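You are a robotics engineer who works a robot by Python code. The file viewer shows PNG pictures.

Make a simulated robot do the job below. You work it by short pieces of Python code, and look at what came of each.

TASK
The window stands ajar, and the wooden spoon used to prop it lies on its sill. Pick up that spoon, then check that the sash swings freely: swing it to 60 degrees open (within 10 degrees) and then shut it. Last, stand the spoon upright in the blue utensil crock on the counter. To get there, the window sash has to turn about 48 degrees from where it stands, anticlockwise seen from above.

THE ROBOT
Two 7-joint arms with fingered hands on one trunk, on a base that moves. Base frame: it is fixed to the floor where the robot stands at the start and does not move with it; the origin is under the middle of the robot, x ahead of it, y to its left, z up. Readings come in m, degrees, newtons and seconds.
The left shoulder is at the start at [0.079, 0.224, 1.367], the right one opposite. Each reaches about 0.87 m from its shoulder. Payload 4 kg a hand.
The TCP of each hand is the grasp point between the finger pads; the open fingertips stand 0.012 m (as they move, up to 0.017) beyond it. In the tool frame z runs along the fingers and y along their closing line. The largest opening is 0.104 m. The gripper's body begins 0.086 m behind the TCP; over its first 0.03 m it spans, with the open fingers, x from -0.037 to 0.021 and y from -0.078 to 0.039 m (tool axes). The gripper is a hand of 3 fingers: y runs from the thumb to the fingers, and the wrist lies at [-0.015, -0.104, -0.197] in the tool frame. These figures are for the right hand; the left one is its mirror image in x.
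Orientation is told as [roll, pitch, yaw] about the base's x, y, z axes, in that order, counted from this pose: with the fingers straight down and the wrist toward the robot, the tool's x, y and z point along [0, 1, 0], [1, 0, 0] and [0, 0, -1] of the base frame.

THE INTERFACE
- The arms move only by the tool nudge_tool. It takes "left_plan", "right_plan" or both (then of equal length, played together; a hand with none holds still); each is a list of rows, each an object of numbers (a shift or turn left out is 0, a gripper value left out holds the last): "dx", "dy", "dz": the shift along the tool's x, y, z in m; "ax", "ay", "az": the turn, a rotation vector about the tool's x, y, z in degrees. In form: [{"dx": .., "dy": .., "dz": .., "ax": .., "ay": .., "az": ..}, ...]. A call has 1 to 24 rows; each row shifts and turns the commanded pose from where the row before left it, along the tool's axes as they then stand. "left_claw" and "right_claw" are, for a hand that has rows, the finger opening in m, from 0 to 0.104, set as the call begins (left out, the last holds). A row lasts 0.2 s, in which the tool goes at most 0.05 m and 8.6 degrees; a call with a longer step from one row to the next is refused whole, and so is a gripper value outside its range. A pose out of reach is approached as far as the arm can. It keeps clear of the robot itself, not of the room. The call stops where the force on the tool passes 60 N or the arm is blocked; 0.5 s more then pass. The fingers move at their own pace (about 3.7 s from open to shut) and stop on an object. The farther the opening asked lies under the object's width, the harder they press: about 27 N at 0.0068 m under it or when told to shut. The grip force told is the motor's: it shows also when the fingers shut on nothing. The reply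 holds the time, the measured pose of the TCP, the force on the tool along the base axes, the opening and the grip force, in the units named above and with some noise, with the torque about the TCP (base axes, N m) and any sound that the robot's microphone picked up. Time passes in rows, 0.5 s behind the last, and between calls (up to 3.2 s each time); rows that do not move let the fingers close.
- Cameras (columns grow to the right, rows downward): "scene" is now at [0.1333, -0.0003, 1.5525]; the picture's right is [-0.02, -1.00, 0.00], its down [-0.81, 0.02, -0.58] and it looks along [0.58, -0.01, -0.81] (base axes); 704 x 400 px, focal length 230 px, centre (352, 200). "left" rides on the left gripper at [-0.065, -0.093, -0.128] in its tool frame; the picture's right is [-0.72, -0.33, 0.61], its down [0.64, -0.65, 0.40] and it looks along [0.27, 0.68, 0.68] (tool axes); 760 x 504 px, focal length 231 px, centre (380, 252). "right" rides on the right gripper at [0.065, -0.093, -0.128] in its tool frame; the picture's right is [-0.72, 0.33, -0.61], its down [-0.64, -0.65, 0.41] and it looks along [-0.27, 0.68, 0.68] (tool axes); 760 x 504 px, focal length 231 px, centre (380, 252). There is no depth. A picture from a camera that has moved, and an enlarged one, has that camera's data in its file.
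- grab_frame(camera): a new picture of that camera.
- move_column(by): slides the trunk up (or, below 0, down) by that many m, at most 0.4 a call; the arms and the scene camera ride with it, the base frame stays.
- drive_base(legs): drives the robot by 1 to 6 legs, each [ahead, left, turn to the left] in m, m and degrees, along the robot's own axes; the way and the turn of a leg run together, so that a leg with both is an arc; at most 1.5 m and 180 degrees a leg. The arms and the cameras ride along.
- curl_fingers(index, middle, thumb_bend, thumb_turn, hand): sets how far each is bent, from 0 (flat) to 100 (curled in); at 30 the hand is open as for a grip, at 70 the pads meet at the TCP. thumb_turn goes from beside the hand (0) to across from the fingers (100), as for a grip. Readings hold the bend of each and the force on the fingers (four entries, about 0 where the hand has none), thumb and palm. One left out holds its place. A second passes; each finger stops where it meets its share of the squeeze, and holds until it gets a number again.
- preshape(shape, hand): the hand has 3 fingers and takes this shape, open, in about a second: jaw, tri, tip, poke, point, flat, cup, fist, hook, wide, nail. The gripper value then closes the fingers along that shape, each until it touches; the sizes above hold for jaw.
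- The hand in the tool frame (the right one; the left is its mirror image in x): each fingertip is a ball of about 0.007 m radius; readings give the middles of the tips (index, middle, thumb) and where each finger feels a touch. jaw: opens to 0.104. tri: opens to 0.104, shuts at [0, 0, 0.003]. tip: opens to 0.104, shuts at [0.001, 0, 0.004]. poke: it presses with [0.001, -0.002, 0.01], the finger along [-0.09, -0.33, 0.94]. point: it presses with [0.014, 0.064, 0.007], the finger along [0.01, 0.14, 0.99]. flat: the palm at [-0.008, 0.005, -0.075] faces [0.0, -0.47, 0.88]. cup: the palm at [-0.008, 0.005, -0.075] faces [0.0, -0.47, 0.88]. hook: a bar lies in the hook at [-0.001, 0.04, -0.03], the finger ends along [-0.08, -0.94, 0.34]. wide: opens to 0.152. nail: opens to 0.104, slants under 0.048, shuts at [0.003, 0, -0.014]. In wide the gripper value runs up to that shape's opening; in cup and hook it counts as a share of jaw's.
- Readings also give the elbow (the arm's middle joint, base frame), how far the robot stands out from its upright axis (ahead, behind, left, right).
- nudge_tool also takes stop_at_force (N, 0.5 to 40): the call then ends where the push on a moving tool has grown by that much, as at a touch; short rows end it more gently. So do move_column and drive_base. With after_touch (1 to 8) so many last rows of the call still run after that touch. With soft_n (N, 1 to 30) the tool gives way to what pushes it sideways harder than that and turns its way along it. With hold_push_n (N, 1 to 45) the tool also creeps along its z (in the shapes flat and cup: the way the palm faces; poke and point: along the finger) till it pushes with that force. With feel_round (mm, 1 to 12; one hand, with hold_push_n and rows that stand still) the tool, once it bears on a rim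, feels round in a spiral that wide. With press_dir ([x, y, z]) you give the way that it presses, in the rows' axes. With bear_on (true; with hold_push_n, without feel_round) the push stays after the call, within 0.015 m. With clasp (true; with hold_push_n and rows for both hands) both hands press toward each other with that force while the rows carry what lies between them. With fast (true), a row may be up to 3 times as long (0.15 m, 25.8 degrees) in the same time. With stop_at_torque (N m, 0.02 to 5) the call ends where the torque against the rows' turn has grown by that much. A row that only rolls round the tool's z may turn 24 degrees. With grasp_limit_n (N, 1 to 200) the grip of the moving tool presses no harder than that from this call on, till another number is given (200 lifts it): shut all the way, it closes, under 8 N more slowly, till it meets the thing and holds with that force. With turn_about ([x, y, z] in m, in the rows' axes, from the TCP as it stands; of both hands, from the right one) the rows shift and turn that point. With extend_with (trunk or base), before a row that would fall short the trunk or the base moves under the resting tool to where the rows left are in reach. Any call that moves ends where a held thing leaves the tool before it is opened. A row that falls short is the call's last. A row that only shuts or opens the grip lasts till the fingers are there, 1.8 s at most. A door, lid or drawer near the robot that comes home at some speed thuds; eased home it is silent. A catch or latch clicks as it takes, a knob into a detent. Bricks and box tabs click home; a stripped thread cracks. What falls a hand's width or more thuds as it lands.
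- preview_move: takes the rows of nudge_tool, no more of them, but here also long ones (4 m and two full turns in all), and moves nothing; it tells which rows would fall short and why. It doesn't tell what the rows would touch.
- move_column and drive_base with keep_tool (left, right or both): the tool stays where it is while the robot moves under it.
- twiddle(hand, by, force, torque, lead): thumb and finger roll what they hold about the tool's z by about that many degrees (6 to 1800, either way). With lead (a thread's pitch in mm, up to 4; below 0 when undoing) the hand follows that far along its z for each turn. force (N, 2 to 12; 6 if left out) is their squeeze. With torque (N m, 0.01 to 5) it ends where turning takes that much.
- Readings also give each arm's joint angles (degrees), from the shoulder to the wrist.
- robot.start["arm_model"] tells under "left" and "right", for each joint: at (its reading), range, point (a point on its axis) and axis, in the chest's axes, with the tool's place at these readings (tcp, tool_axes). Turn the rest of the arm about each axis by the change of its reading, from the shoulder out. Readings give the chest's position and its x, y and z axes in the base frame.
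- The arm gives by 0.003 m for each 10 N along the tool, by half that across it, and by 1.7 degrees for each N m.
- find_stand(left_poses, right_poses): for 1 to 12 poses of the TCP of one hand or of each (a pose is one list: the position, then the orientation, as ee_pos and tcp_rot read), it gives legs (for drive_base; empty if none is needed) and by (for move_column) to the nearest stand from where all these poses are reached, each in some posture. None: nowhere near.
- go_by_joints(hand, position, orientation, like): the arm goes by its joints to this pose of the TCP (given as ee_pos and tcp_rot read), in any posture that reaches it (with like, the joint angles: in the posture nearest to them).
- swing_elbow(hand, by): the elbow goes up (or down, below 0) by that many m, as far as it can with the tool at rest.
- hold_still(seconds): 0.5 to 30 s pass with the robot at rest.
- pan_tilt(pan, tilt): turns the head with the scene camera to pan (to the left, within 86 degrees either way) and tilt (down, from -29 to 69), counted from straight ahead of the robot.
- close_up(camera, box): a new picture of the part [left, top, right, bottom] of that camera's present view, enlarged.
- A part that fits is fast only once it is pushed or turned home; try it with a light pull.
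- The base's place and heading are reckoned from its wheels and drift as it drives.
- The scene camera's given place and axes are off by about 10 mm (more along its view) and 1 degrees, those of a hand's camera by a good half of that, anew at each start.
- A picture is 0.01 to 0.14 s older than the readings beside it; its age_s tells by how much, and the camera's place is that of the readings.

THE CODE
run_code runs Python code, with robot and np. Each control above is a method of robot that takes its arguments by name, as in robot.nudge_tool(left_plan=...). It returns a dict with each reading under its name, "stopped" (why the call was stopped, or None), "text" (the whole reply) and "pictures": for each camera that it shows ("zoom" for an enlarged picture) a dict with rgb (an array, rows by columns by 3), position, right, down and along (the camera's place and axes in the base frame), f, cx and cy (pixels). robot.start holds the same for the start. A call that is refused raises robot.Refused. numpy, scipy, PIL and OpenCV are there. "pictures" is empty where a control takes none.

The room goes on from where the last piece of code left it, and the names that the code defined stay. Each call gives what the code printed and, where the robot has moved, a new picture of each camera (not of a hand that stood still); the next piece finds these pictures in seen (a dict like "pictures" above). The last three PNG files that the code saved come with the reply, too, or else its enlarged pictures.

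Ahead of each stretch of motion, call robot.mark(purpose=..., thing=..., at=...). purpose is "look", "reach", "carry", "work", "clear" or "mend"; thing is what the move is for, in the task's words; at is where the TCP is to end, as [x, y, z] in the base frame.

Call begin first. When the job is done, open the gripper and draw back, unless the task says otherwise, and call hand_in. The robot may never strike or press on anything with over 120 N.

Request:
begin()

```text
The code runs in /workdir/runs/start0.
time_s: 0.0
left_ee_pos: [0.2407, 0.1919, 1.6157]
left_tcp_rot: [-0.1, 0.1, 0.0]
left_ft_force: [-0.4, 0.1, 0.3]
left_moment: [-0.02, 0.0, 0.03]
left_width: 0.1036
left_grasp_force: 0.1
left_shape: jaw
left_bend: [30.0, 30.0, 30.0, 97.0]
left_finger forces: [0.1, 0.0, 0.0, 0.0, 0.1, 0.0]
left_fingertips: [[-0.0062, 0.058, 0.0028], [0.0117, 0.0592, 0.0045], [0.0006, -0.0597, 0.0022]]
left_joint angles: [26.6, 138.3, 45.9, 101.7, -39.6, 102.3, -131.2]
left_elbow: [0.0135, 0.4223, 1.61]
right_ee_pos: [0.3082, 0.0069, 1.6402]
right_tcp_rot: [-0.1, 0.1, -0.1]
right_ft_force: [0.8, -0.4, -0.4]
right_moment: [0.0, 0.01, -0.01]
right_width: 0.1035
right_grasp_force: 0.0
right_shape: jaw
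right_bend: [30.0, 30.0, 30.0, 97.0]
right_finger forces: [0.0, 0.0, 0.1, 0.0, 0.1, 0.0]
right_fingertips: [[0.0062, 0.0576, 0.0025], [-0.011, 0.0592, 0.005], [-0.0004, -0.0589, 0.0018]]
right_joint angles: [145.6, 49.7, -60.5, 89.0, 113.8, -115.2, 80.4]
right_elbow: [0.229, -0.2851, 1.6761]
trunk travel left (down, up): [-0.779, 0.161]
robot x, y, heading: [0.0019, 0.0014, -0.2]
stands out: [0.383, 0.329, 0.505, 0.356]
chest position: [0.0022, 0.0012, 1.3629]
chest axes: [[1.0, 0.0, -0.0011], [0.0, 1.0, -0.0009], [0.0011, 0.0009, 1.0]]
head pan, tilt: [-1.2, 54.4]
at 0 s; pictures: scene, right, left
```

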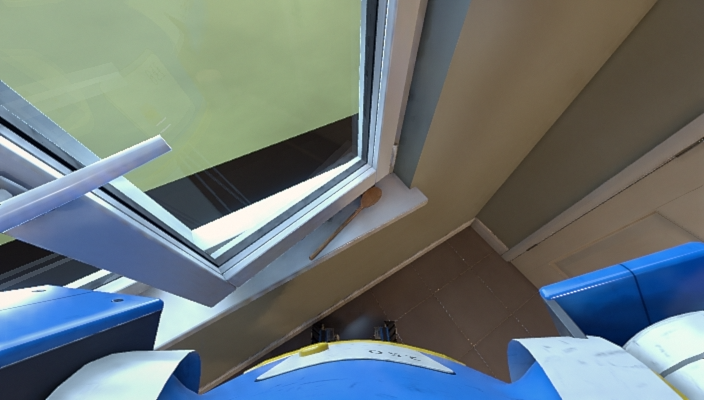

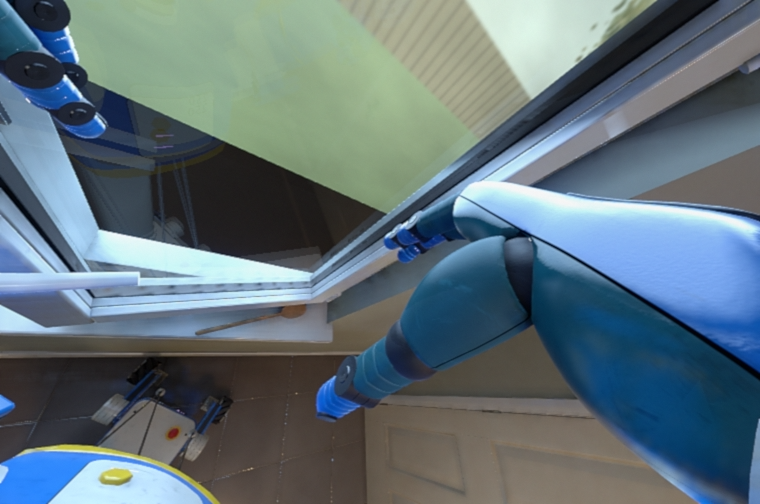

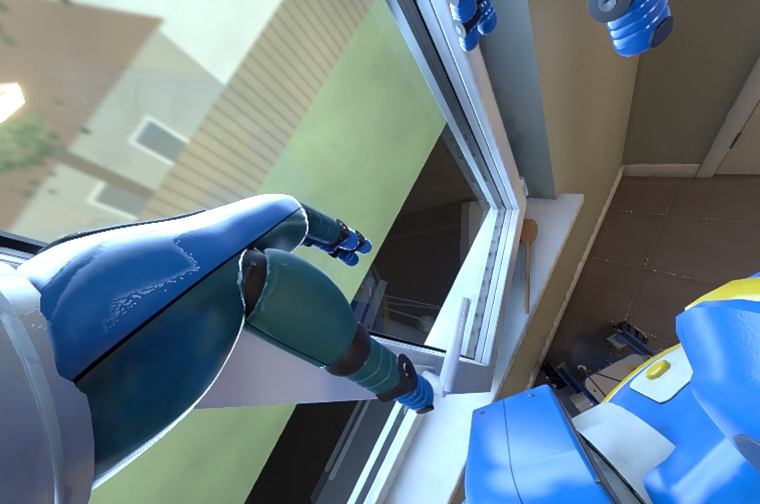

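```python
import json
s=robot.start
print(s.keys())
print(s['arm_model'])
for k,p in s['pictures'].items():
    print(k,{a:(b if a!='rgb' else b.shape) for a,b in p.items()})
from PIL import Image
P0=s['pictures']
z=robot.close_up(camera='scene',box=[270,150,450,290]); Z0=z['pictures']['zoom']
print({a:(b if a!='rgb' else b.shape) for a,b in Z0.items()})
z=robot.close_up(camera='scene',box=[0,80,300,330]); Z1=z['pictures']['zoom']
z=robot.close_up(camera='left',box=[400,150,620,420]); Z2=z['pictures']['zoom']
```

```text
dict_keys(['stopped', 'text', 'time_s', 'left_ee_pos', 'left_tcp_rot', 'left_ft_force', 'left_moment', 'left_width', 'left_grasp_force', 'left_shape', 'left_bend', 'left_finger forces', 'left_fingertips', 'left_joint angles', 'left_elbow', 'right_ee_pos', 'right_tcp_rot', 'right_ft_force', 'right_moment', 'right_width', 'right_grasp_force', 'right_shape', 'right_bend', 'right_finger forces', 'right_fingertips', 'right_joint angles', 'right_elbow', 'trunk travel left (down, up)', 'robot x, y, heading', 'stands out', 'chest position', 'chest axes', 'head pan, tilt', 'pictures', 'arm_model'])
{'left': {'at': [26.65, 138.31, 45.89, 101.68, -39.59, 102.3, -131.24], 'range': [[-66.0, 170.0], [-23.0, 147.0], [-147.0, 147.0], [2.0, 144.0], [-164.0, 164.0], [-115.0, 115.0], [-172.0, 172.0]], 'point': [[0.0685, 0.1538, 0.0011], [0.0778, 0.2231, 0.0032], [0.0554, 0.2885, 0.0699], [0.0137, 0.4227, 0.2469], [0.0485, 0.3637, 0.3288], [0.1324, 0.2038, 0.4502], [0.1655, 0.2038, 0.4063]], 'axis': [[0.0003, -0.9551, -0.2964], [0.8933, -0.1329, 0.4293], [0.2326, -0.6807, -0.6947], [0.9091, 0.406, -0.0934], [-0.3855, 0.735, -0.5578], [0.6, 0.659, 0.4536], [-0.6027, -0.0004, 0.7979]], 'slides': [False, False, False, False, False, False, False], 'tcp': [0.237, 0.1888, 0.253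], 'tool_axes': [[0.0, 1.0, 0.0006], [1.0, 0.0, 0.0012], [0.0012, 0.0006, -1.0]]}, 'right': {'at': [145.65, 49.65, -60.48, 89.05, 113.77, -115.17, 80.38], 'range': [[-66.0, 170.0], [-23.0, 147.0], [-147.0, 147.0], [2.0, 144.0], [-164.0, 164.0], [-115.0, 115.0], [-172.0, 172.0]], 'point': [[0.0685, -0.1562, 0.0008], [0.0801, -0.2151, 0.0368], [0.1257, -0.2446, 0.116], [0.2279, -0.2866, 0.3132], [0.2283, -0.205, 0.3818], [0.1988, -0.0109, 0.4757], [0.2319, -0.0108, 0.4318]], 'axis': [[-0.0003, -0.9556, 0.2947], [0.8262, -0.1663, -0.5383], [0.4752, -0.3077, 0.8243], [-0.8681, -0.3168, 0.3822], [-0.1357, 0.892, 0.4313], [0.7869, -0.1675, 0.594], [0.6026, 0.0008, -0.7981]], 'slides': [False, False, False, False, False, False, False], 'tcp': [0.3034, 0.0044, 0.2786], 'tool_axes': [[-0.0001, 1.0, 0.0009], [1.0, 0.0001, 0.001], [0.001, 0.0009, -1.0]]}}
scene {'position': array([ 1.3330e-01, -3.0000e-04,  1.5525e+00]), 'right': array([-2.070e-02, -9.998e-01,  9.000e-04]), 'down': array([-0.8132,  0.0163, -0.5818]), 'along': array([ 0.5817, -0.0128, -0.8133]), 'f': 229.6, 'cx': 352.0, 'cy': 200.0, 'age_s': 0.027, 'rgb': (400, 704, 3)}
right {'position': array([0.2136, 0.0737, 1.7702]), 'right': array([ 0.3267, -0.7191,  0.6134]), 'down': array([-0.6529, -0.641 , -0.4037]), 'along': array([ 0.6835, -0.2685, -0.6789]), 'f': 231.1, 'cx': 380.0, 'cy': 252.0, 'age_s': 0.04, 'rgb': (504, 760, 3)}
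left {'position': array([0.149 , 0.1286, 1.7426]), 'right': array([-0.3263, -0.7191, -0.6135]), 'down': array([-0.6531,  0.6407, -0.4036]), 'along': array([ 0.6833,  0.269 , -0.6788]), 'f': 231.1, 'cx': 380.0, 'cy': 252.0, 'age_s': 0.051, 'rgb': (504, 760, 3)}
{'position': array([ 1.3330e-01, -3.0000e-04,  1.5525e+00]), 'right': array([-2.070e-02, -9.998e-01,  9.000e-04]), 'down': array([-0.8132,  0.0163, -0.5818]), 'along': array([ 0.5817, -0.0128, -0.8133]), 'f': 656.0, 'cx': 329.1, 'cy': 142.9, 'age_s': 0.027, 'rgb': (400, 704, 3)}
at 0 s; pictures: 002_zoom.png, 003_zoom.png, 004_zoom.png
```

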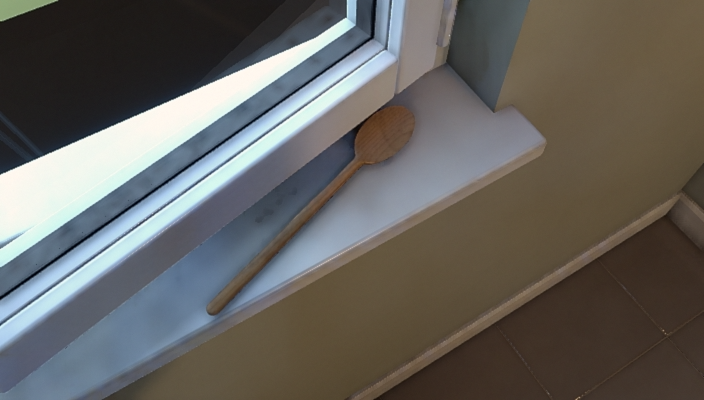

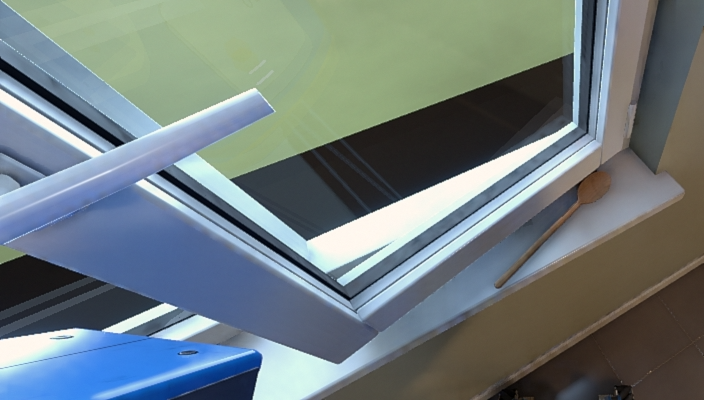

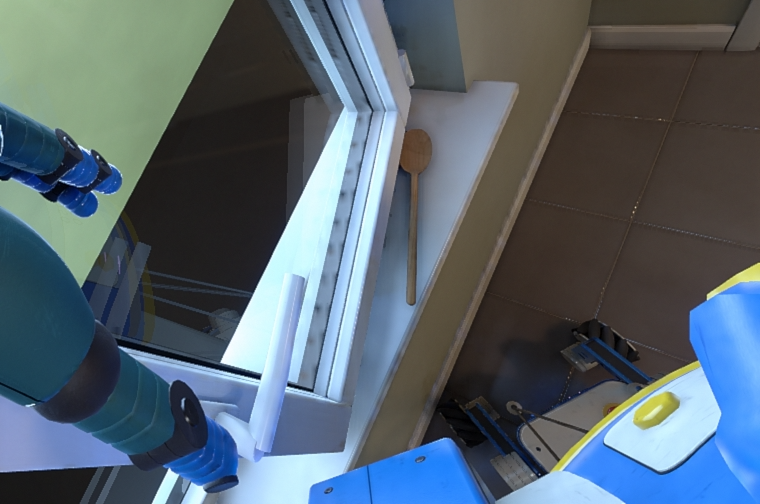

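```python
import cv2
from scipy.spatial.transform import Rotation as Rot
def ray(p,u,v):
    d=p['along']+p['right']*(u-p['cx'])/p['f']+p['down']*(v-p['cy'])/p['f']
    return np.array(p['position']),d/np.linalg.norm(d)
def tri(*obs):
    A=np.zeros((3,3));b=np.zeros(3);rs=[]
    for p,u,v in obs:
        o,d=ray(p,u,v);M=np.eye(3)-np.outer(d,d);A+=M;b+=M@o;rs.append((o,M))
    x=np.linalg.solve(A,b)
    return x.round(4),[round(float(np.linalg.norm(M@(x-o))),4) for o,M in rs]
def onz(p,u,v,z):
    o,d=ray(p,u,v);return (o+d*(z-o[2])/d[2]).round(4)
def proj(p,x):
    d=np.array(x)-p['position'];a=d@p['along']
    return np.array([p['cx']+p['f']*(d@p['right'])/a,p['cy']+p['f']*(d@p['down'])/a]).round(1)
def zoom(cam,box):
    return robot.close_up(camera=cam,box=box)['pictures']['zoom']
np.set_printoptions(suppress=True,precision=4,linewidth=160)
Z3=zoom('right',[180,240,360,360])
Z4=zoom('right',[0,220,180,340])
Z5=zoom('left',[460,160,640,330])
```

```text
at 0 s; pictures: 005_zoom.png, 006_zoom.png, 007_zoom.png
```

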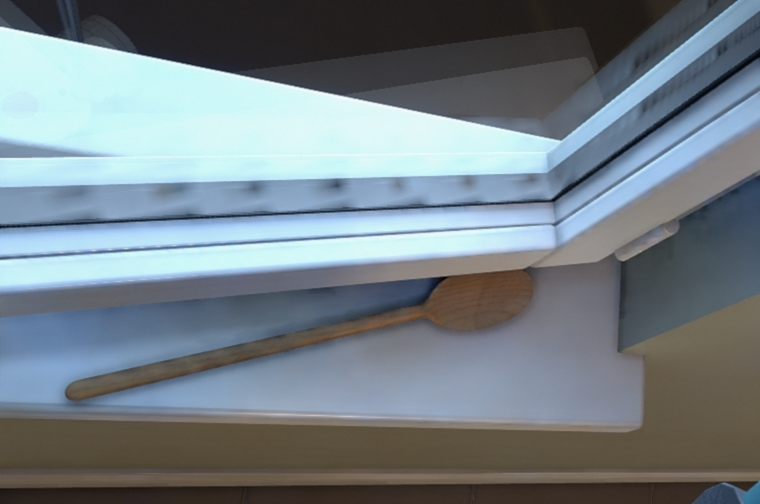

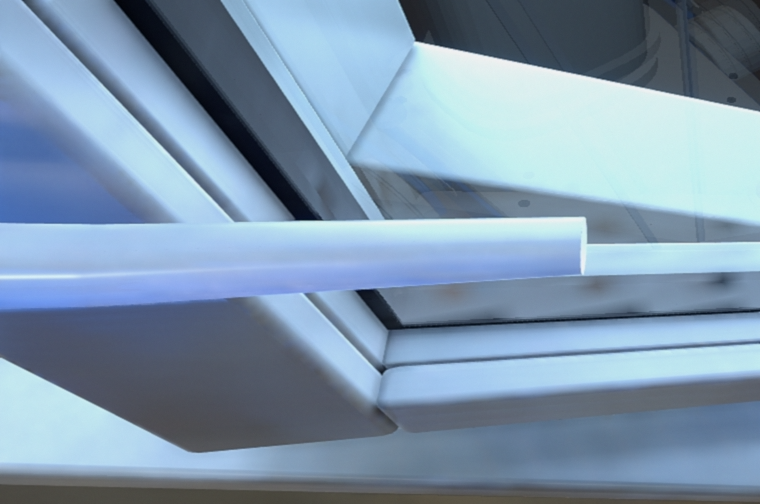

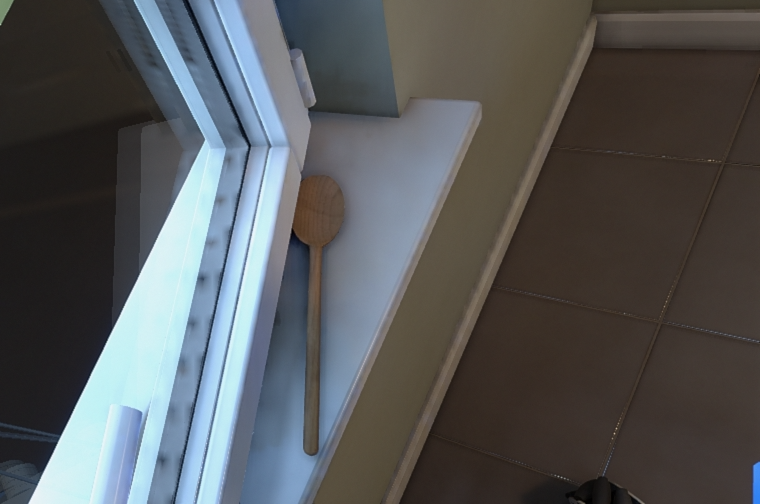

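```python
print('spoon handle end',tri((Z0,211,312),(Z3,68,392),(Z5,311,453)))
print('spoon neck',tri((Z0,359,161),(Z3,426,311),(Z5,316,246)))
print('spoon tip',tri((Z0,407,110),(Z3,533,285),(Z5,319,176)))
print('sill corner',tri((Z0,545,140),(Z3,642,426),(Z5,479,102)))
print('sill/reveal corner',tri((Z0,495,112),(Z3,619,351),(Z5,400,117)))
print('hinge bottom',tri((Z0,443,45),(Z3,620,258),(Z5,310,105)))
print('glass bead corner hinge side',tri((Z0,386,49),(Z3,555,225),(Z5,269,147)))
print('handle end',tri((Z1,266,100),(Z4,584,246),(Z2,295,276)))
print('sash lower free corner',tri((Z1,338,364),(Z4,193,451),(Z2,344,452)))
print('sash stile/rail joint',tri((Z1,379,333),(Z4,398,430),(Z2,352,404)))
print('bead corner free side',tri((Z1,356,311),(Z4,382,372),(Z2,327,396)))
print('sash stile/rail joint hinge',tri((Z0,396,94),(Z3,530,266),(Z5,301,174)))
```

```text
spoon handle end (array([0.3359, 0.1107, 1.012 ]), [0.017, 0.0137, 0.0064])
spoon neck (array([ 0.4797, -0.0246,  1.0325]), [0.0123, 0.0087, 0.0082])
spoon tip (array([ 0.5372, -0.0768,  1.0372]), [0.0105, 0.006, 0.0074])
sill corner (array([ 0.4902, -0.203 ,  1.051 ]), [0.0082, 0.0045, 0.0088])
sill/reveal corner (array([ 0.5332, -0.1635,  1.0385]), [0.0105, 0.0054, 0.0085])
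hinge bottom (array([ 0.5684, -0.1081,  1.0976]), [0.0102, 0.0059, 0.0091])
glass bead corner hinge side (array([ 0.5533, -0.0516,  1.1084]), [0.0108, 0.0068, 0.0081])
handle end (array([0.2917, 0.1719, 1.4157]), [0.0113, 0.0115, 0.0018])
sash lower free corner (array([0.2266, 0.3136, 1.0148]), [0.0176, 0.0168, 0.0021])
sash stile/rail joint (array([0.2658, 0.2652, 1.0246]), [0.0166, 0.0173, 0.0033])
bead corner free side (array([0.2787, 0.2756, 1.08  ]), [0.0166, 0.0168, 0.004])
sash stile/rail joint hinge (array([ 0.5379, -0.0626,  1.0608]), [0.0119, 0.0066, 0.0081])
at 0 s; pictures: none, as the robot has not moved
```

```python
robot.mark(purpose='look',thing='blue utensil crock',at=list(s['right_ee_pos']))
r=robot.pan_tilt(pan=75,tilt=25)
print(r['text'])
P1=r['pictures']
```

```text
time_s: 1.9
left_ee_pos: [0.2405, 0.1919, 1.6141]
left_tcp_rot: [-0.1, 0.1, 0.0]
left_ft_force: [0.9, 0.7, 0.3]
left_moment: [0.01, -0.01, -0.01]
left_width: 0.1036
left_grasp_force: 0.1
left_shape: jaw
left_bend: [30.0, 30.0, 30.0, 97.0]
left_finger forces: [0.1, 0.1, 0.0, 0.1, 0.0, 0.1]
left_fingertips: [[-0.0062, 0.058, 0.0028], [0.0117, 0.0592, 0.0045], [0.0006, -0.0597, 0.0022]]
left_joint angles: [26.7, 138.2, 45.9, 101.7, -39.6, 102.4, -131.2]
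left_elbow: [0.0147, 0.4261, 1.6082]
right_ee_pos: [0.308, 0.0065, 1.6399]
right_tcp_rot: [-0.1, 0.1, -0.1]
right_ft_force: [-0.3, 0.1, 0.2]
right_moment: [0.01, 0.02, 0.02]
right_width: 0.1035
right_grasp_force: 0.1
right_shape: jaw
right_bend: [30.0, 30.0, 30.0, 97.0]
right_finger forces: [0.0, 0.0, 0.1, 0.0, 0.1, 0.1]
right_fingertips: [[0.0062, 0.0576, 0.0025], [-0.011, 0.0592, 0.005], [-0.0004, -0.0589, 0.0018]]
right_joint angles: [145.6, 49.7, -60.5, 89.1, 113.8, -115.2, 80.4]
right_elbow: [0.229, -0.2851, 1.6761]
trunk travel left (down, up): [-0.779, 0.161]
robot x, y, heading: [0.0019, 0.0014, -0.2]
stands out: [0.383, 0.329, 0.506, 0.356]
chest position: [0.0022, 0.0013, 1.3629]
chest axes: [[1.0, 0.0, -0.0011], [0.0, 1.0, -0.001], [0.0011, 0.001, 1.0]]
head pan, tilt: [75.0, 25.0]
at 2 s; pictures: scene
```

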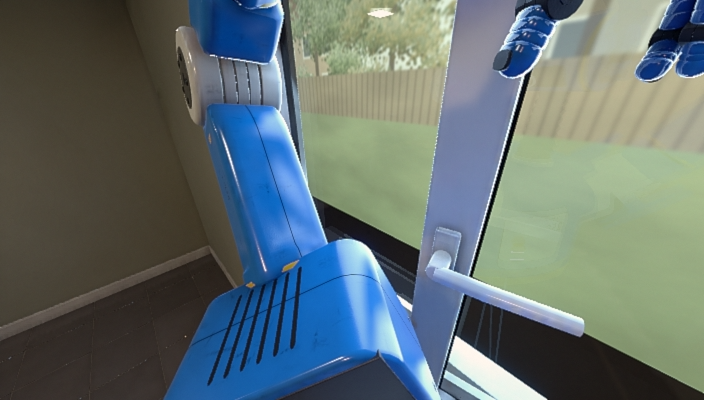

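```python
Z6=zoom('scene',[390,200,620,360])
Image.fromarray(Z6['rgb']).save('z6.png')
r=robot.pan_tilt(pan=-86,tilt=25)
P2=r['pictures']
print(r['head pan, tilt'], P1.keys(), P2.keys())
```

```text
[-85.8, 25.0] dict_keys([]) dict_keys([])
at 5 s; pictures: scene, z6.png
```

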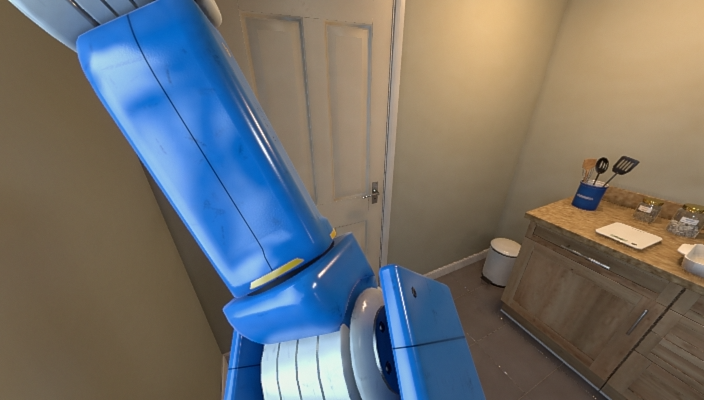

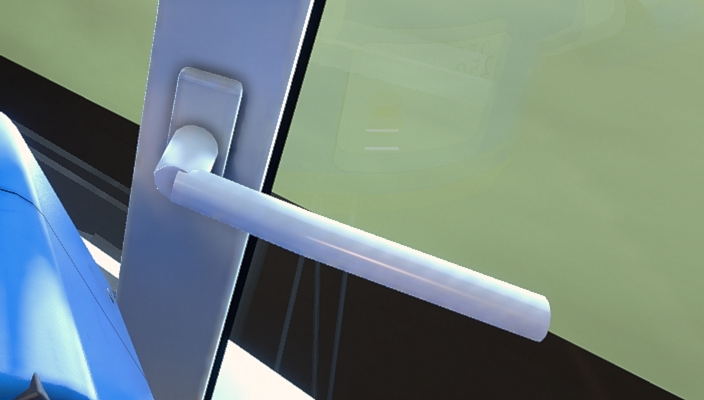

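```python
P2=seen['scene']
print({a:(b if a!='rgb' else b.shape) for a,b in P2.items()})
print({a:(b if a!='rgb' else b.shape) for a,b in Z6.items()})
Z7=zoom('scene',[530,140,670,230])
Z8=zoom('scene',[430,180,704,400])
S0=P0['scene']
print('room corner',onz(S0,471,226,0),'wall floor',onz(S0,290,335,0),onz(S0,400,269,0),'door',onz(S0,503,258,0))
print('floor right wall',onz(P2,430,280,0),onz(P2,487,258,0))
print('bin',onz(P2,495,285,0))
print('cabinet toe',onz(P2,502,313,0),onz(P2,600,398,0))
print('counter corner',onz(P2,527,212,0.9),onz(P2,703,284,0.9),'crock',onz(P2,584,207,0.9))
print(tri((Z1,266,100),(Z4,584,246),(Z2,295,276),(Z6,545,318)))
```

```text
{'position': array([ 0.0594, -0.1042,  1.6017]), 'right': array([-0.9974, -0.0724,  0.0011]), 'down': array([-0.0316,  0.4214, -0.9063]), 'along': array([ 0.0651, -0.904 , -0.4226]), 'f': 229.6, 'cx': 352.0, 'cy': 200.0, 'age_s': 0.049, 'rgb': (400, 704, 3)}
{'position': array([0.0792, 0.1037, 1.6015]), 'right': array([ 0.9658, -0.2592, -0.0008]), 'down': array([-0.1107, -0.4095, -0.9056]), 'along': array([ 0.2344,  0.8747, -0.4242]), 'f': 574.0, 'cx': -30.5, 'cy': 0.0, 'age_s': 0.049, 'rgb': (400, 704, 3)}
room corner [ 0.9794 -0.9352 -0.    ] wall floor [0.2799 0.3581 0.    ] [ 0.6566 -0.3412  0.    ] door [ 0.72   -1.0781  0.    ]
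floor right wall [-0.5586 -1.8009  0.    ] [-1.2432 -2.1715  0.    ]
bin [-1.1413 -1.7813  0.    ]
cabinet toe [-1.0517 -1.477   0.    ] [-1.3246 -0.9281  0.    ]
counter corner [-0.9828 -1.506   0.9   ] [-1.3125 -0.9066  0.9   ] crock [-1.415  -1.6108  0.9   ]
(array([0.2908, 0.1719, 1.4219]), [0.0135, 0.0106, 0.0002, 0.0078])
at 5 s; pictures: 013_zoom.png, 014_zoom.png
```

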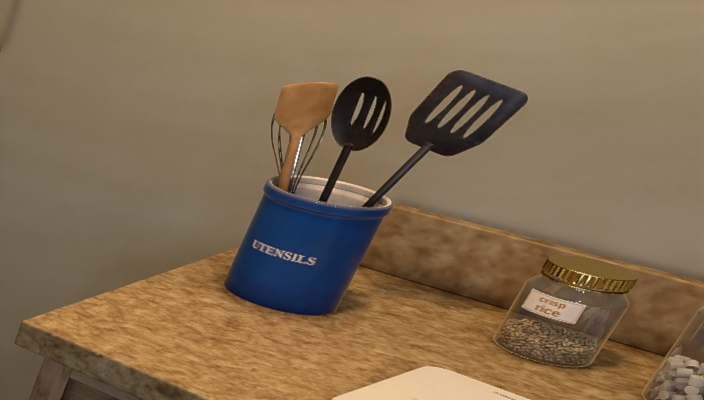

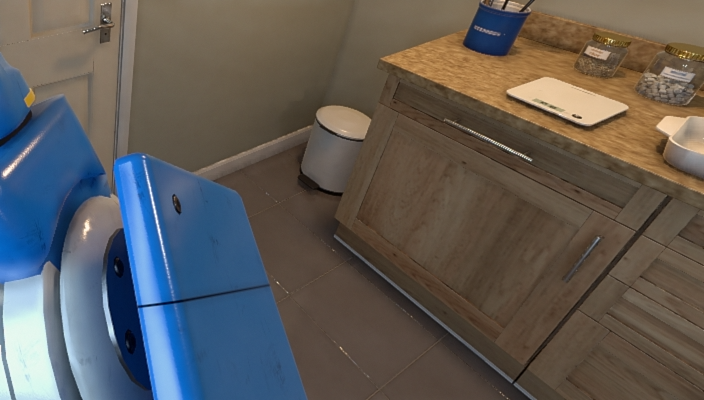

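```python
import os
print(sorted(os.listdir('.')))
AM=s['arm_model']
def fk(hand,q,full=False):
    m=AM[hand];R=np.eye(3);t=np.zeros(3);pts=[];axs=[]
    for i in range(7):
        a=np.array(m['axis'][i]);a=a/np.linalg.norm(a);p=np.array(m['point'][i])
        pts.append(R@p+t);axs.append(R@a)
        Ri=Rot.from_rotvec(a*np.radians(q[i]-m['at'][i])).as_matrix()
        t=R@(p-Ri@p)+t;R=R@Ri
    T=np.array(m['tool_axes']).T
    if full: return R@np.array(m['tcp'])+t,R@T,np.array(pts),np.array(axs)
    return R@np.array(m['tcp'])+t,R@T
R0=np.array([[0,1,0],[1,0,0],[0,0,-1.]]).T
def rpy2R(rpy): return Rot.from_euler('xyz',rpy,degrees=True).as_matrix()@R0
def R2rpy(R): return Rot.from_matrix(R@R0.T).as_euler('xyz',degrees=True)
for h in ['left','right']:
    p,R,pts,axs=fk(h,[0,0,0,2,0,0,0],True);print(h,p,R2rpy(R));print(pts);print(axs)
    p,R,pts,axs=fk(h,AM[h]['at'],True);print('in tool',(pts-p)@R,axs[-1]@R)
```

```text
['.link', '.mark', '.new', '.shown', 'now.json', 'pics', 'printed.txt', 'z6.png']
left [ 0.0529  0.2095 -0.8614] [ 0.0764 34.9364  0.0472]
[[ 0.0685  0.1538  0.0011]
 [ 0.0685  0.2238  0.0011]
 [ 0.0685  0.2238 -0.095 ]
 [ 0.0988  0.224  -0.3189]
 [ 0.0724  0.2241 -0.4224]
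 [ 0.0803  0.2243 -0.6399]
 [ 0.0823  0.2244 -0.6948]]
[[ 0.0003 -0.9551 -0.2964]
 [ 1.      0.      0.001 ]
 [-0.001  -0.0009  1.    ]
 [ 0.0001 -1.     -0.001 ]
 [-0.036  -0.001   0.9994]
 [ 0.0001 -1.     -0.001 ]
 [-0.036  -0.001   0.9994]]
in tool [[-0.0352 -0.1688  0.2517]
 [ 0.0342 -0.1595  0.2496]
 [ 0.0996 -0.1818  0.1829]
 [ 0.2339 -0.2233  0.006 ]
 [ 0.1749 -0.1884 -0.0759]
 [ 0.0151 -0.1044 -0.1973]
 [ 0.0151 -0.0713 -0.1534]] [ 0.0001 -0.6018 -0.7987]
right [ 0.0532 -0.2105 -0.8615] [ 0.0488 34.9346  0.0386]
[[ 0.0685 -0.1562  0.0008]
 [ 0.0685 -0.2262  0.0008]
 [ 0.0687 -0.2261 -0.0952]
 [ 0.0989 -0.2259 -0.3192]
 [ 0.0726 -0.2258 -0.4226]
 [ 0.0805 -0.2257 -0.6401]
 [ 0.0825 -0.2256 -0.695 ]]
[[-0.0003 -0.9556  0.2947]
 [-1.     -0.     -0.0011]
 [ 0.001   0.0008 -1.    ]
 [ 0.0002 -1.     -0.0008]
 [ 0.0359  0.0007 -0.9994]
 [ 0.0003 -1.     -0.0007]
 [ 0.036   0.0007 -0.9994]]
in tool [[-0.1608 -0.2352  0.2774]
 [-0.2197 -0.2236  0.2414]
 [-0.2491 -0.1779  0.1622]
 [-0.291  -0.0755 -0.0349]
 [-0.2093 -0.075  -0.1035]
 [-0.0151 -0.1044 -0.1972]
 [-0.0151 -0.0713 -0.1533]] [0.     0.6018 0.7987]
at 5 s; pictures: none, as the robot has not moved
```

```python
print(sorted(os.listdir('pics')))
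def tips(r,h):
    R=rpy2R(r[h+'_tcp_rot']);return np.array(r[h+'_ee_pos'])+np.array(r[h+'_fingertips'])@R.T
def overlay(p,pts,name,rad=0.007,lines=()):
    im=np.ascontiguousarray(p['rgb']).copy()
    for x in pts:
        a=(np.array(x)-p['position'])@p['along']
        if a<0.01: continue
        u=proj(p,x);cv2.circle(im,(int(u[0]),int(u[1])),max(1,int(rad*p['f']/a)),(255,0,0),1);cv2.circle(im,(int(u[0]),int(u[1])),1,(255,255,0),-1)
    for a,b in lines:
        u=proj(p,a);v=proj(p,b);cv2.line(im,(int(u[0]),int(u[1])),(int(v[0]),int(v[1])),(255,0,0),1)
    if name: Image.fromarray(im).save(name)
    return im
allt=np.vstack([tips(r,'left'),tips(r,'right')])
ZL=zoom('left',[220,200,560,430]);overlay(ZL,allt,'a.png')
ZL2=zoom('left',[430,0,700,120]);overlay(ZL2,allt,'b.png')
ZR=zoom('right',[220,210,540,430]);overlay(ZR,allt,'c.png');
```

```text
['000_left.json', '000_left.png', '000_right.json', '000_right.png', '000_scene.json', '000_scene.png', '001_left.json', '001_left.png', '001_right.json', '001_right.png', '001_scene.json', '001_scene.png', '002_zoom.json', '002_zoom.png', '003_zoom.json', '003_zoom.png', '004_zoom.json', '004_zoom.png', '005_zoom.json', '005_zoom.png', '006_zoom.json', '006_zoom.png', '007_zoom.json', '007_zoom.png', '009_left.json', '009_left.png', '009_right.json', '009_right.png', '009_scene.json', '009_scene.png', '010_zoom.json', '010_zoom.png', '012_left.json', '012_left.png', '012_right.json', '012_right.png', '012_scene.json', '012_scene.png', '013_zoom.json', '013_zoom.png', '014_zoom.json', '014_zoom.png']
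at 5 s; pictures: a.png, b.png, c.png
```

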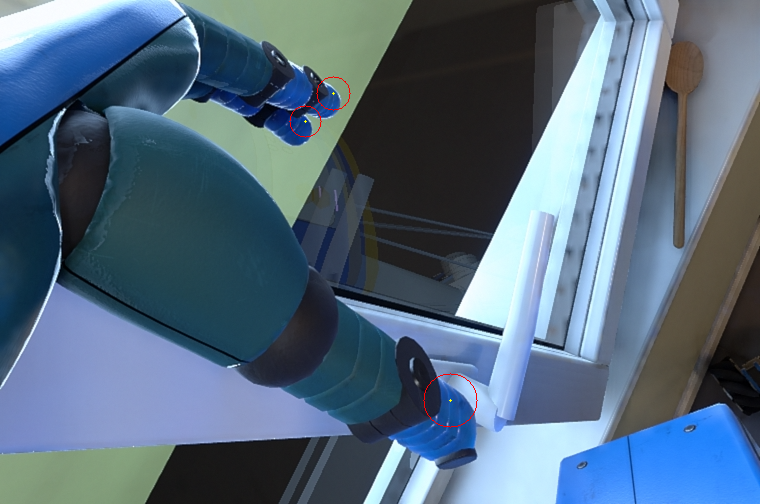

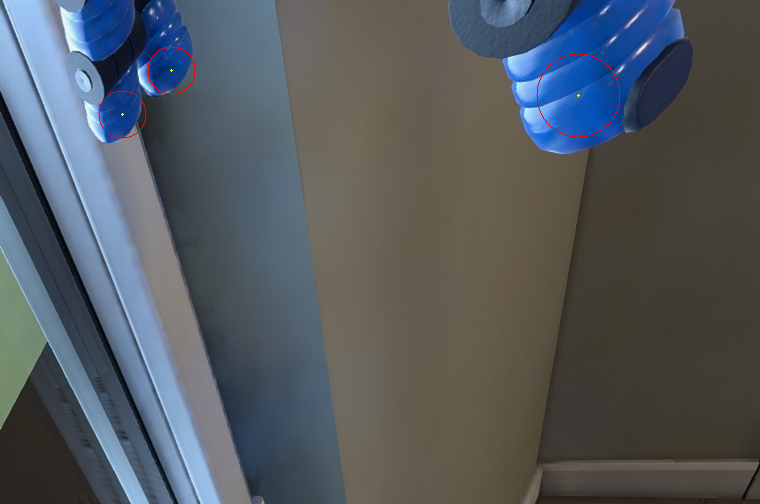

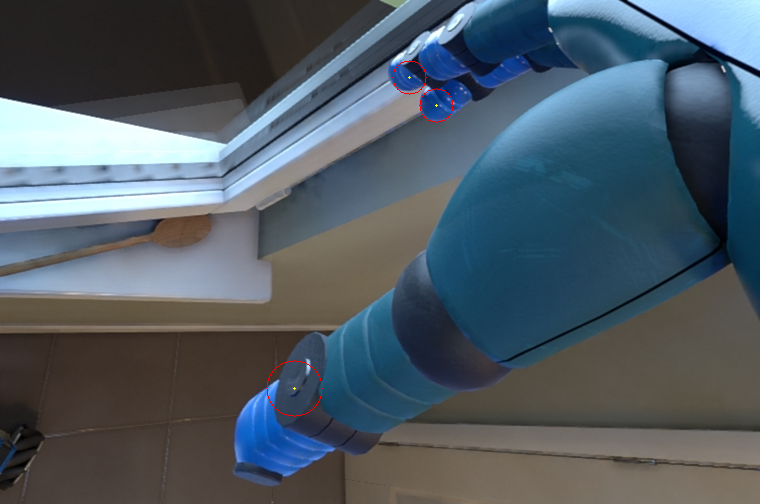

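```python
def loadpic(n):
    j=json.load(open(f'pics/{n}.json'));p={k:(np.array(v) if isinstance(v,list) else v) for k,v in j.items()}
    p['rgb']=np.array(Image.open(f'pics/{n}.png').convert('RGB'));return p
P1=loadpic('009_scene');print({a:(b if a!='rgb' else b.shape) for a,b in P1.items()})
print(onz(Z0,667,333,0),onz(Z0,547,398,0),onz(Z5,660,321,0),onz(Z5,722,163,0),onz(Z5,593,47,0),onz(Z0,668,214,0),onz(ZR,177,425,0))
lsd=cv2.createLineSegmentDetector()
def segs(p,minlen=40):
    g=cv2.cvtColor(np.ascontiguousarray(p['rgb']),cv2.COLOR_RGB2GRAY)
    L=lsd.detect(g)[0].reshape(-1,4)
    return [l for l in L if np.hypot(l[0]-l[2],l[1]-l[3])>minlen]
def dirv(a): return np.array([np.cos(np.radians(a)),np.sin(np.radians(a)),0])
def classify(p,dirs,minlen=45,tol=2.2):
    out=[]
    for l in segs(p,minlen):
        d1=ray(p,l[0]+.5,l[1]+.5)[1];d2=ray(p,l[2]+.5,l[3]+.5)[1];n=np.cross(d1,d2);n/=np.linalg.norm(n)
        e={k:abs(np.degrees(np.arcsin(n@v))) for k,v in dirs.items()}
        ks=sorted(e,key=e.get)
        if e[ks[0]]<tol and e[ks[1]]>tol*1.5: out.append((ks[0],l+.5))
    return out
DIRS={'z':np.array([0,0,1.]),'n':dirv(28.4),'t':dirv(118.4),'s':dirv(130)}
COL={'z':(255,0,0),'n':(0,255,0),'t':(255,255,0),'s':(255,0,255)}
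def drawcl(p,cl):
    im=np.ascontiguousarray(p['rgb']).copy()
    for k,l in cl: cv2.line(im,(int(l[0]),int(l[1])),(int(l[2]),int(l[3])),COL[k],1)
    return im
VIEWS=[('scene',S0),('scene',P1),('scene',P2),('left',P0['left']),('right',P0['right']),('scene',Z0),('scene',Z1),('left',Z2),('right',Z3),('right',Z4),('left',Z5),('scene',Z6),('scene',Z8),('left',ZL2),('right',ZR)]
CL=[classify(p,DIRS) for c,p in VIEWS]
Image.fromarray(np.vstack([drawcl(VIEWS[i][1],CL[i]) for i in (0,1,2)])).save('a.png')
Image.fromarray(np.vstack([drawcl(VIEWS[i][1],CL[i]) for i in (3,4)])).save('b.png')
print([len(c) for c in CL])
```

```text
{'position': array([0.0792, 0.1037, 1.6015]), 'right': array([ 0.9658, -0.2592, -0.0008]), 'down': array([-0.1107, -0.4095, -0.9056]), 'along': array([ 0.2344,  0.8747, -0.4242]), 'f': 229.6, 'cx': 352.0, 'cy': 200.0, 'age_s': 0.049, 'rgb': (400, 704, 3)}
[ 0.6638 -0.8277  0.    ] [ 0.5196 -0.5061  0.    ] [ 0.4753 -0.5007  0.    ] [ 0.6381 -0.7883  0.    ] [ 0.9661 -0.8908  0.    ] [ 0.9892 -0.9354  0.    ] [ 0.4434 -0.5223  0.    ]
[63, 24, 32, 58, 61, 24, 70, 53, 45, 45, 40, 27, 26, 24, 45]
at 5 s; pictures: a.png, b.png
```

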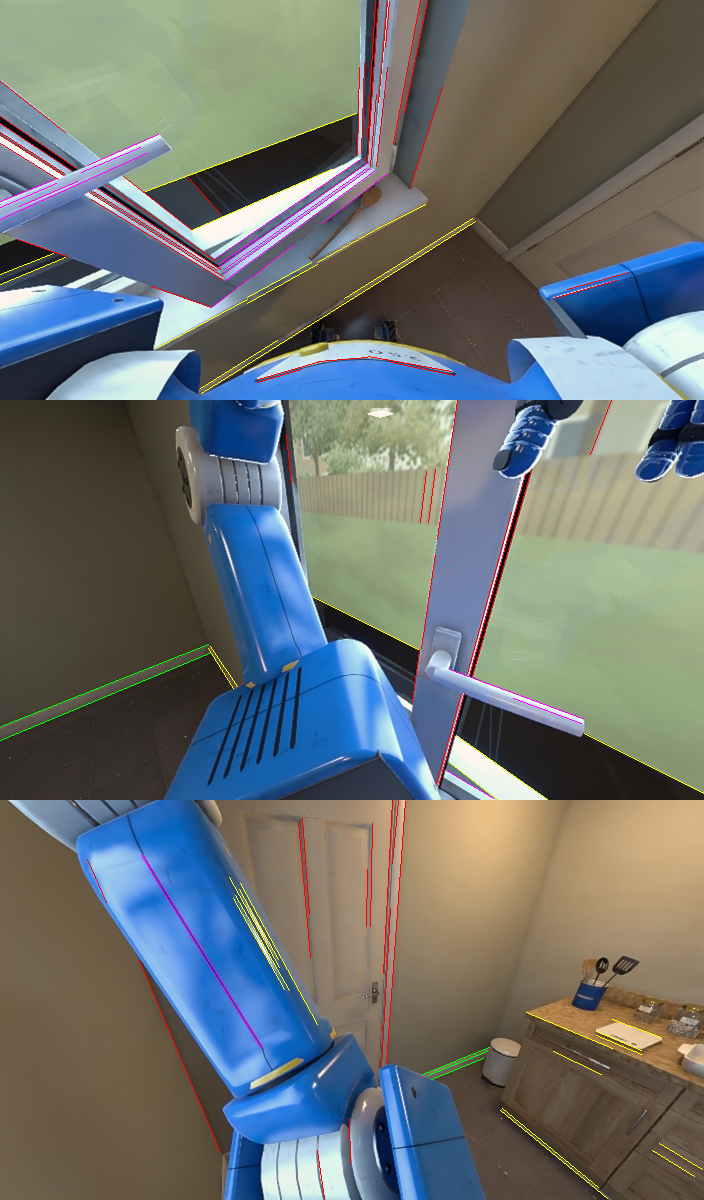

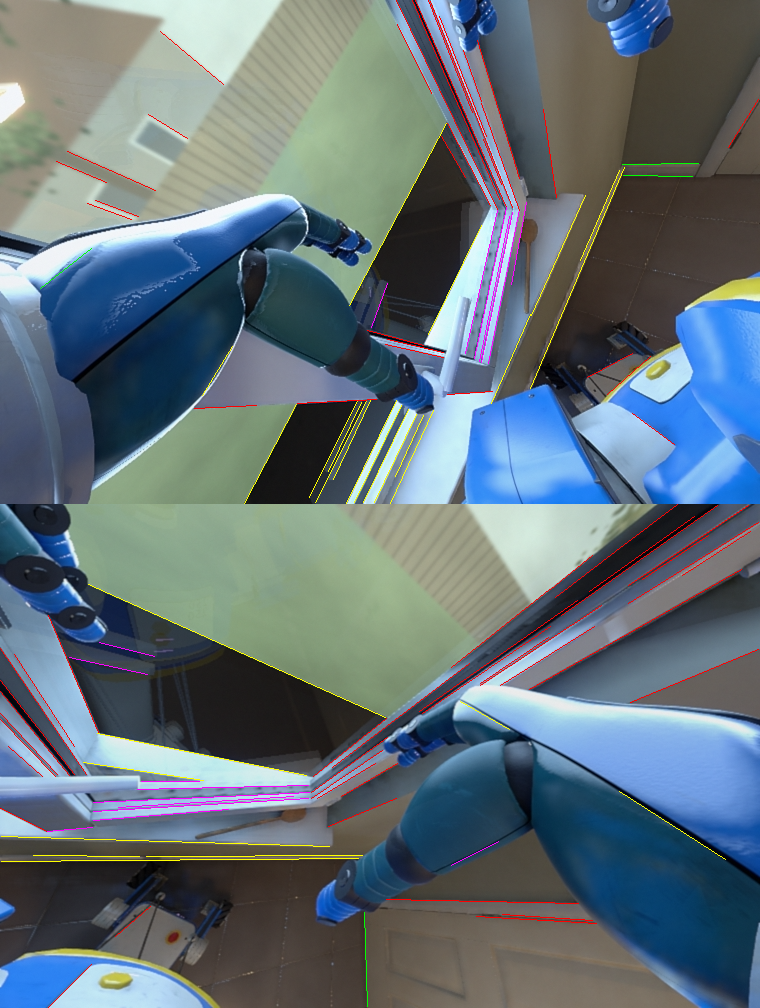

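```python
from scipy.optimize import least_squares
CAMS=['scene','left','right']
def corr(p,e):
    C=np.array([p['right'],p['down'],p['along']]).T
    C2=C@Rot.from_rotvec(e[:3]).as_matrix()
    q=dict(p);q['position']=np.array(p['position'])+C@e[3:];q['right'],q['down'],q['along']=C2.T
    return q
S,Lc,Rc='scene','left','right'
FE={
'sp_end':[(S,Z0,210,314),(Rc,Z3,66,392),(Lc,Z5,311,455)],
'sp_neck':[(S,Z0,359,161),(Rc,Z3,426,311),(Lc,Z5,316,246)],
'sp_tip':[(S,Z0,407,110),(Rc,Z3,533,285),(Lc,Z5,319,175)],
'reveal':[(S,Z0,495,112),(Rc,Z3,619,351),(Lc,Z5,400,117)],
'hinge':[(S,Z0,443,45),(Rc,Z3,620,258),(Lc,Z5,310,105)],
'bead_h':[(S,Z0,386,49),(Rc,Z3,555,225),(Lc,Z5,269,147)],
'h_end':[(S,Z1,266,100),(Rc,Z4,584,246),(Lc,Z2,295,276),(S,Z6,545,318)],
'free_c':[(S,Z1,338,364),(Rc,Z4,193,451),(Lc,Z2,344,452)],
'joint_f':[(S,Z1,379,333),(Rc,Z4,398,430),(Lc,Z2,352,404)],
'bead_f':[(S,Z1,356,311),(Rc,Z4,382,372),(Lc,Z2,327,396)],
'joint_h':[(S,Z0,396,94),(Rc,Z3,530,266),(Lc,Z5,301,174)],
'floor1':[(S,Z0,667,333),(Lc,Z5,722,163)],
'floor2':[(S,Z0,668,214),(Lc,Z5,593,47)],
'floor3':[(Rc,ZR,177,425),(Lc,Z5,660,321)],
}
def ba(FE,VIEWS,CL):
    names=list(FE)
    X0=np.array([tri(*[(p,u,v) for c,p,u,v in FE[n]])[0] if not n.startswith('floor') else onz(*FE[n][0][1:],0) for n in names])
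    def res(x):
        E={c:x[6*i:6*i+6] for i,c in enumerate(CAMS)};wa,sa=x[18:20];X=x[20:].reshape(-1,3);out=[]
        for c in CAMS:
            k=1 if c=='scene' else .6
            out+=list(E[c][:3]/np.radians(.8*k))+list(E[c][3:]/(np.array([.007,.007,.012])*k))
        D={'z':np.array([0,0,1.]),'n':dirv(wa),'t':dirv(wa+90),'s':dirv(sa)}
        for (c,p),cl in zip(VIEWS,CL):
            q=corr(p,E[c])
            for k,l in cl:
                d1=ray(q,l[0],l[1])[1];d2=ray(q,l[2],l[3])[1];n=np.cross(d1+d2,D[k]);n/=np.linalg.norm(n)
                e=(n@d1)*p['f']/0.35
                out.append(np.sign(e)*np.sqrt(np.log1p(e*e)))
        for n,xx in zip(names,X):
            for c,p,u,v in FE[n]:
                q=corr(p,E[c]);d=xx-q['position'];a=d@q['along']
                out+=[(q['cx']+q['f']*(d@q['right'])/a-u)/1.5,(q['cy']+q['f']*(d@q['down'])/a-v)/1.5]
            if n.startswith('floor'): out.append(xx[2]/.002)
        return np.array(out)
    so=least_squares(res,np.r_[np.zeros(18),28.4,130,X0.ravel()],x_scale='jac',max_nfev=30)
    x=so.x;sd=np.sqrt(np.diag(np.linalg.inv(so.jac.T@so.jac)))
    E={c:x[6*i:6*i+6] for i,c in enumerate(CAMS)}
    for c in CAMS: print(c,np.degrees(E[c][:3]).round(2),E[c][3:])
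    print('wall,sash',x[18:20],'cost',so.cost)
    XX=dict(zip(names,x[20:].reshape(-1,3)))
    for n,sg in zip(names,sd[20:].reshape(-1,3)): print(n,XX[n],sg,[ (proj(corr(p,E[c]),XX[n])-[u,v]).round(0).tolist() for c,p,u,v in FE[n]])
    return E,XX,x[18:20]
E,XX,ang=ba(FE,VIEWS,CL)
```

```text
scene [-0.95 -0.18  0.69] [-0.0037  0.0001 -0.0118]
left [0.09 0.77 0.27] [-0.0001 -0.003  -0.0004]
right [-0.09  0.42 -0.11] [0.0001 0.0019 0.0149]
wall,sash [ 28.9047 130.8951] cost 150.02481250740283
sp_end [0.3376 0.1099 0.9908] [0.0041 0.0026 0.013 ] [[-1.0, 0.0], [1.0, 1.0], [-1.0, 0.0]]
sp_neck [ 0.491  -0.0331  1.0014] [0.0067 0.0023 0.0131] [[0.0, -1.0], [0.0, -0.0], [0.0, 1.0]]
sp_tip [ 0.5525 -0.089   1.0039] [0.0078 0.003  0.0132] [[2.0, -1.0], [-0.0, 1.0], [-1.0, 1.0]]
reveal [ 0.5553 -0.1846  0.9914] [0.008  0.0044 0.0136] [[-0.0, -0.0], [1.0, 1.0], [-1.0, 0.0]]
hinge [ 0.5836 -0.121   1.069 ] [0.0083 0.0033 0.0119] [[-0.0, 0.0], [-0.0, -1.0], [1.0, 0.0]]
bead_h [ 0.564  -0.0604  1.0869] [0.0079 0.0026 0.0115] [[-0.0, -0.0], [0.0, -1.0], [1.0, 0.0]]
h_end [0.2896 0.1661 1.4238] [0.0032 0.0032 0.0055] [[-0.0, 1.0], [0.0, 0.0], [0.0, -1.0], [0.0, -0.0]]
free_c [0.2245 0.3042 1.0314] [0.0024 0.0056 0.0132] [[1.0, 0.0], [-0.0, 0.0], [-1.0, -2.0]]
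joint_f [0.2629 0.2599 1.0353] [0.0029 0.0049 0.0133] [[-0.0, -1.0], [0.0, 0.0], [-1.0, 1.0]]
bead_f [0.2746 0.2676 1.0946] [0.0031 0.0049 0.0118] [[-1.0, 0.0], [0.0, -0.0], [1.0, 1.0]]
joint_h [ 0.552  -0.0733  1.0306] [0.0078 0.0028 0.0126] [[-0.0, 0.0], [-0.0, 0.0], [-0.0, -1.0]]
floor1 [ 0.6183 -0.8079  0.0001] [0.0038 0.0045 0.002 ] [[0.0, 2.0], [-1.0, -1.0]]
floor2 [ 0.9429 -0.9124 -0.    ] [0.0046 0.0052 0.002 ] [[-1.0, -0.0], [0.0, -0.0]]
floor3 [ 0.4572 -0.5219 -0.0001] [0.0033 0.0038 0.002 ] [[-4.0, -3.0], [2.0, -2.0]]
at 5 s; pictures: none, as the robot has not moved
```

```python
WA=ang[0]
def Rz(a): return Rot.from_euler('z',a,degrees=True).as_matrix()
def toroom(p): return Rz(-WA)@np.array(p)
def frroom(p): return Rz(WA)@np.array(p)
for n in XX: print(n,toroom(XX[n]))
print('sill edge',toroom(onz(corr(Z0,E['scene']),545,140,0.99)),toroom(onz(corr(Z0,E['scene']),232,311,0.99)))
def ik(h,p,R,q0,qp=None,it=80,w=0.02):
    rg=np.array(AM[h]['range']);lo,hi=rg[:,0]+4,rg[:,1]-4
    q0=np.clip(np.array(q0,float),lo+.1,hi-.1);qp=q0 if qp is None else np.array(qp,float)
    def f(q):
        pp,RR=fk(h,q)
        return np.r_[(pp-p)*10,Rot.from_matrix(RR@R.T).as_rotvec()*2,np.radians(q-qp)*w]
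    def J(q):
        pp,RR,pts,axs=fk(h,q,True)
        return np.vstack([np.cross(axs,pp-pts).T*10,axs.T*2,np.eye(7)*w])*np.pi/180
    so=least_squares(f,q0,jac=J,bounds=(lo,hi),max_nfev=it)
    return so.x,np.linalg.norm(so.fun[:6])/10
H=toroom(XX['hinge']);H[2]=0
def sashpt(th,a,b,z): return H+Rz(th)@np.array([-b,a,0])+[0,0,z]
def handle_pose(th,pitch=-65,back=0,dyaw=0):
    R=rpy2R([0,pitch,th+dyaw]);return sashpt(th,0.455,0.034,1.424)-back*R[:,2],R
e_,n_=toroom(XX['sp_end']),toroom(XX['sp_neck']);ds=(n_-e_);ds[2]=0;ds/=np.linalg.norm(ds)
spyaw=np.degrees(np.arctan2(ds[1],ds[0]))+90;G=e_+ds*0.155;G[2]=1.003;print(spyaw,G)
def tochest(st,p,R): 
    return Rz(-st[2])@(p-np.array([st[0],st[1],st[3]])),Rz(-st[2])@R
def dsash(x,th):
    l=Rz(-th)@(x-H);a=np.clip(l[1],0,.557);b=np.clip(l[0],.007,.075)
    return np.linalg.norm([l[1]-a,l[0]-b,min(0,x[2]-1.03)])
QN={'left':[20,20,0,80,0,0,0],'right':[20,20,0,80,0,0,0]}
for h in QN: print(h,fk(h,QN[h],True)[2][3],fk(h,QN[h])[0])
import time;t0=time.time()
for st in [(-.30,-.05,0,1.36),(-.30,0.0,-15,1.30),(-.28,0.05,-15,1.30),(-.28,0.05,-28.9,1.30),(-.25,0.12,-28.9,1.30),(-.32,-0.05,-15,1.30),(-.32,-0.05,-28.9,1.30),(-.3,0.08,-20,1.25),(-.35,-0.1,0,1.3)]:
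    print('--',st)
    p,R=tochest(st,G,rpy2R([0,-25,spyaw]));q,e=ik('left',p,R,QN['left']);print('spoon',q.round(0),round(e,4))
    pts=fk('left',q,True)[2];W=[Rz(st[2])@x+[st[0],st[1],st[3]] for x in pts]
    print('  clr',min(dsash(W[3]*k+W[5]*(1-k),12) for k in np.linspace(0,1,6)).round(3))
    q=QN['right']
    for th in (0,12,36,62):
        p,R=tochest(st,*handle_pose(th));q,e=ik('right',p,R,q,QN['right']);print(th,q.round(0),round(e,4))
print(time.time()-t0)
```

```text
sp_end [ 0.3487 -0.067   0.9908]
sp_neck [ 0.4139 -0.2663  1.0014]
sp_tip [ 0.4406 -0.3449  1.0039]
reveal [ 0.3969 -0.43    0.9914]
hinge [ 0.4525 -0.388   1.069 ]
bead_h [ 0.4645 -0.3255  1.0869]
h_end [0.3338 0.0054 1.4238]
free_c [0.3435 0.1578 1.0314]
joint_f [0.3557 0.1004 1.0353]
bead_f [0.3697 0.1015 1.0946]
joint_h [ 0.4478 -0.331   1.0306]
floor1 [ 0.1508 -1.0061  0.0001]
floor2 [ 0.3844 -1.2545 -0.    ]
floor3 [ 0.148  -0.6778 -0.0001]
sill edge [ 0.3408 -0.4527  0.99  ] [ 0.3414 -0.0858  0.99  ]
18.11611314796724 [ 0.3969 -0.2143  1.003 ]
left [ 0.2133  0.3243 -0.2701] [ 0.7571  0.3088 -0.244 ]
right [ 0.2134 -0.3263 -0.2705] [ 0.757  -0.3107 -0.2442]
-- (-0.3, -0.05, 0, 1.36)
spoon [ 75. -19. -84.  21.  14. -64. 102.] 0.0091
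  clr 0.207
0 [ 58. -19. -13.  81. -54. -51.  41.] 0.0001
12 [ 43. -19. -19. 108. -34. -54.  19.] 0.0001
36 [ 32. -19.  -4. 140.  21. -76. -14.] 0.0406
62 [-15.  72.  37. 140. 160. -32. -56.] 0.0311
-- (-0.3, 0.0, -15, 1.3)
spoon [ 54. -17. -15.  46. -51. -76.  75.] 0.0001
  clr 0.204
0 [ 75. -19. -19.  70. -39. -52.  46.] 0.0001
12 [ 58. -19. -21. 100. -21. -57.  23.] 0.0001
36 [ 50.  11. -16. 137.  27. -67.  24.] 0.0001
62 [ 33.  33.  22. 135. 107. -63.  -5.] 0.0001
-- (-0.28, 0.05, -15, 1.3)
spoon [ 68. -19. -27.  26. -37. -77.  88.] 0.0002
  clr 0.204
0 [ 66. -19. -15.  83. -35. -52.  33.] 0.0001
12 [ 53. -19. -17. 109. -15. -59.  12.] 0.0
36 [ 46.   2.  -2. 140.  38. -77.   9.] 0.0077
62 [ 32.  33.  32. 131. 115. -71.  -8.] 0.0001
-- (-0.28, 0.05, -28.9, 1.3)
spoon [ 46. -12.  -9.  59. -57. -83.  71.] 0.0001
  clr 0.204
0 [ 81. -19. -30.  67. -28. -50.  54.] 0.0001
12 [ 62. -19. -27.  97. -12. -53.  27.] 0.0001
36 [ 53.  14. -21. 132.  38. -55.  23.] 0.0
62 [ 42.  23.  15. 123. 111. -71. -14.] 0.0001
-- (-0.25, 0.12, -28.9, 1.3)
spoon [ 60. -15. -16.  37. -49. -85.  85.] 0.0001
  clr 0.204
0 [ 67. -19. -22.  84. -24. -50.  34.] 0.0001
12 [ 53. -19. -20. 109.  -3. -57.  11.] 0.0
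36 [ 50.  31. -14. 136.  53. -47.  25.] 0.0
62 [ 41.  25.  25. 117. 119. -81. -16.] 0.0
-- (-0.32, -0.05, -15, 1.3)
spoon [ 47. -15. -10.  56. -53. -73.  67.] 0.0001
  clr 0.204
0 [ 87. -19. -24.  53. -40. -51.  61.] 0.0001
12 [ 65. -19. -24.  89. -26. -54.  34.] 0.0001
36 [ 51.  -0. -20. 131.  18. -67.  19.] 0.0001
62 [ 36.  34.  11. 137.  98. -55.  -1.] 0.0001
-- (-0.32, -0.05, -28.9, 1.3)
spoon [ 35.  -9.   1.  76. -57. -75.  57.] 0.0001
  clr 0.204
0 [126. -19. -88.  30.  18. -43. 106.] 0.0098
12 [ 81. -19. -37.  75. -19. -51.  55.] 0.0001
36 [ 55.  -8. -28. 120.  22. -58.  17.] 0.0
62 [ 46.  20.  -2. 127.  96. -58.  -9.] 0.0001
-- (-0.3, 0.08, -20, 1.25)
spoon [ 76. -16. -19.  21. -38. -77.  86.] 0.0003
  clr 0.204
0 [ 78. -19.  -9.  73. -29. -49.  32.] 0.0001
12 [ 65. -18. -11. 100.  -8. -59.  12.] 0.0
36 [ 58.  27. -10. 131.  47. -58.  27.] 0.0
62 [ 46.  32.  26. 118. 113. -75.  -9.] 0.0001
-- (-0.35, -0.1, 0, 1.3)
spoon [ 68. -19. -22.  25. -39. -62.  79.] 0.0002
  clr 0.204
0 [ 81. -16. -10.  54. -53. -50.  55.] 0.0001
12 [ 62. -19. -12.  90. -35. -53.  26.] 0.0001
36 [ 49.   0. -15. 134.   9. -73.  16.] 0.0001
62 [  7.  89.  21. 140. 160. -11. -47.] 0.0089
0.523601770401001
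at 5 s; pictures: none, as the robot has not moved
```

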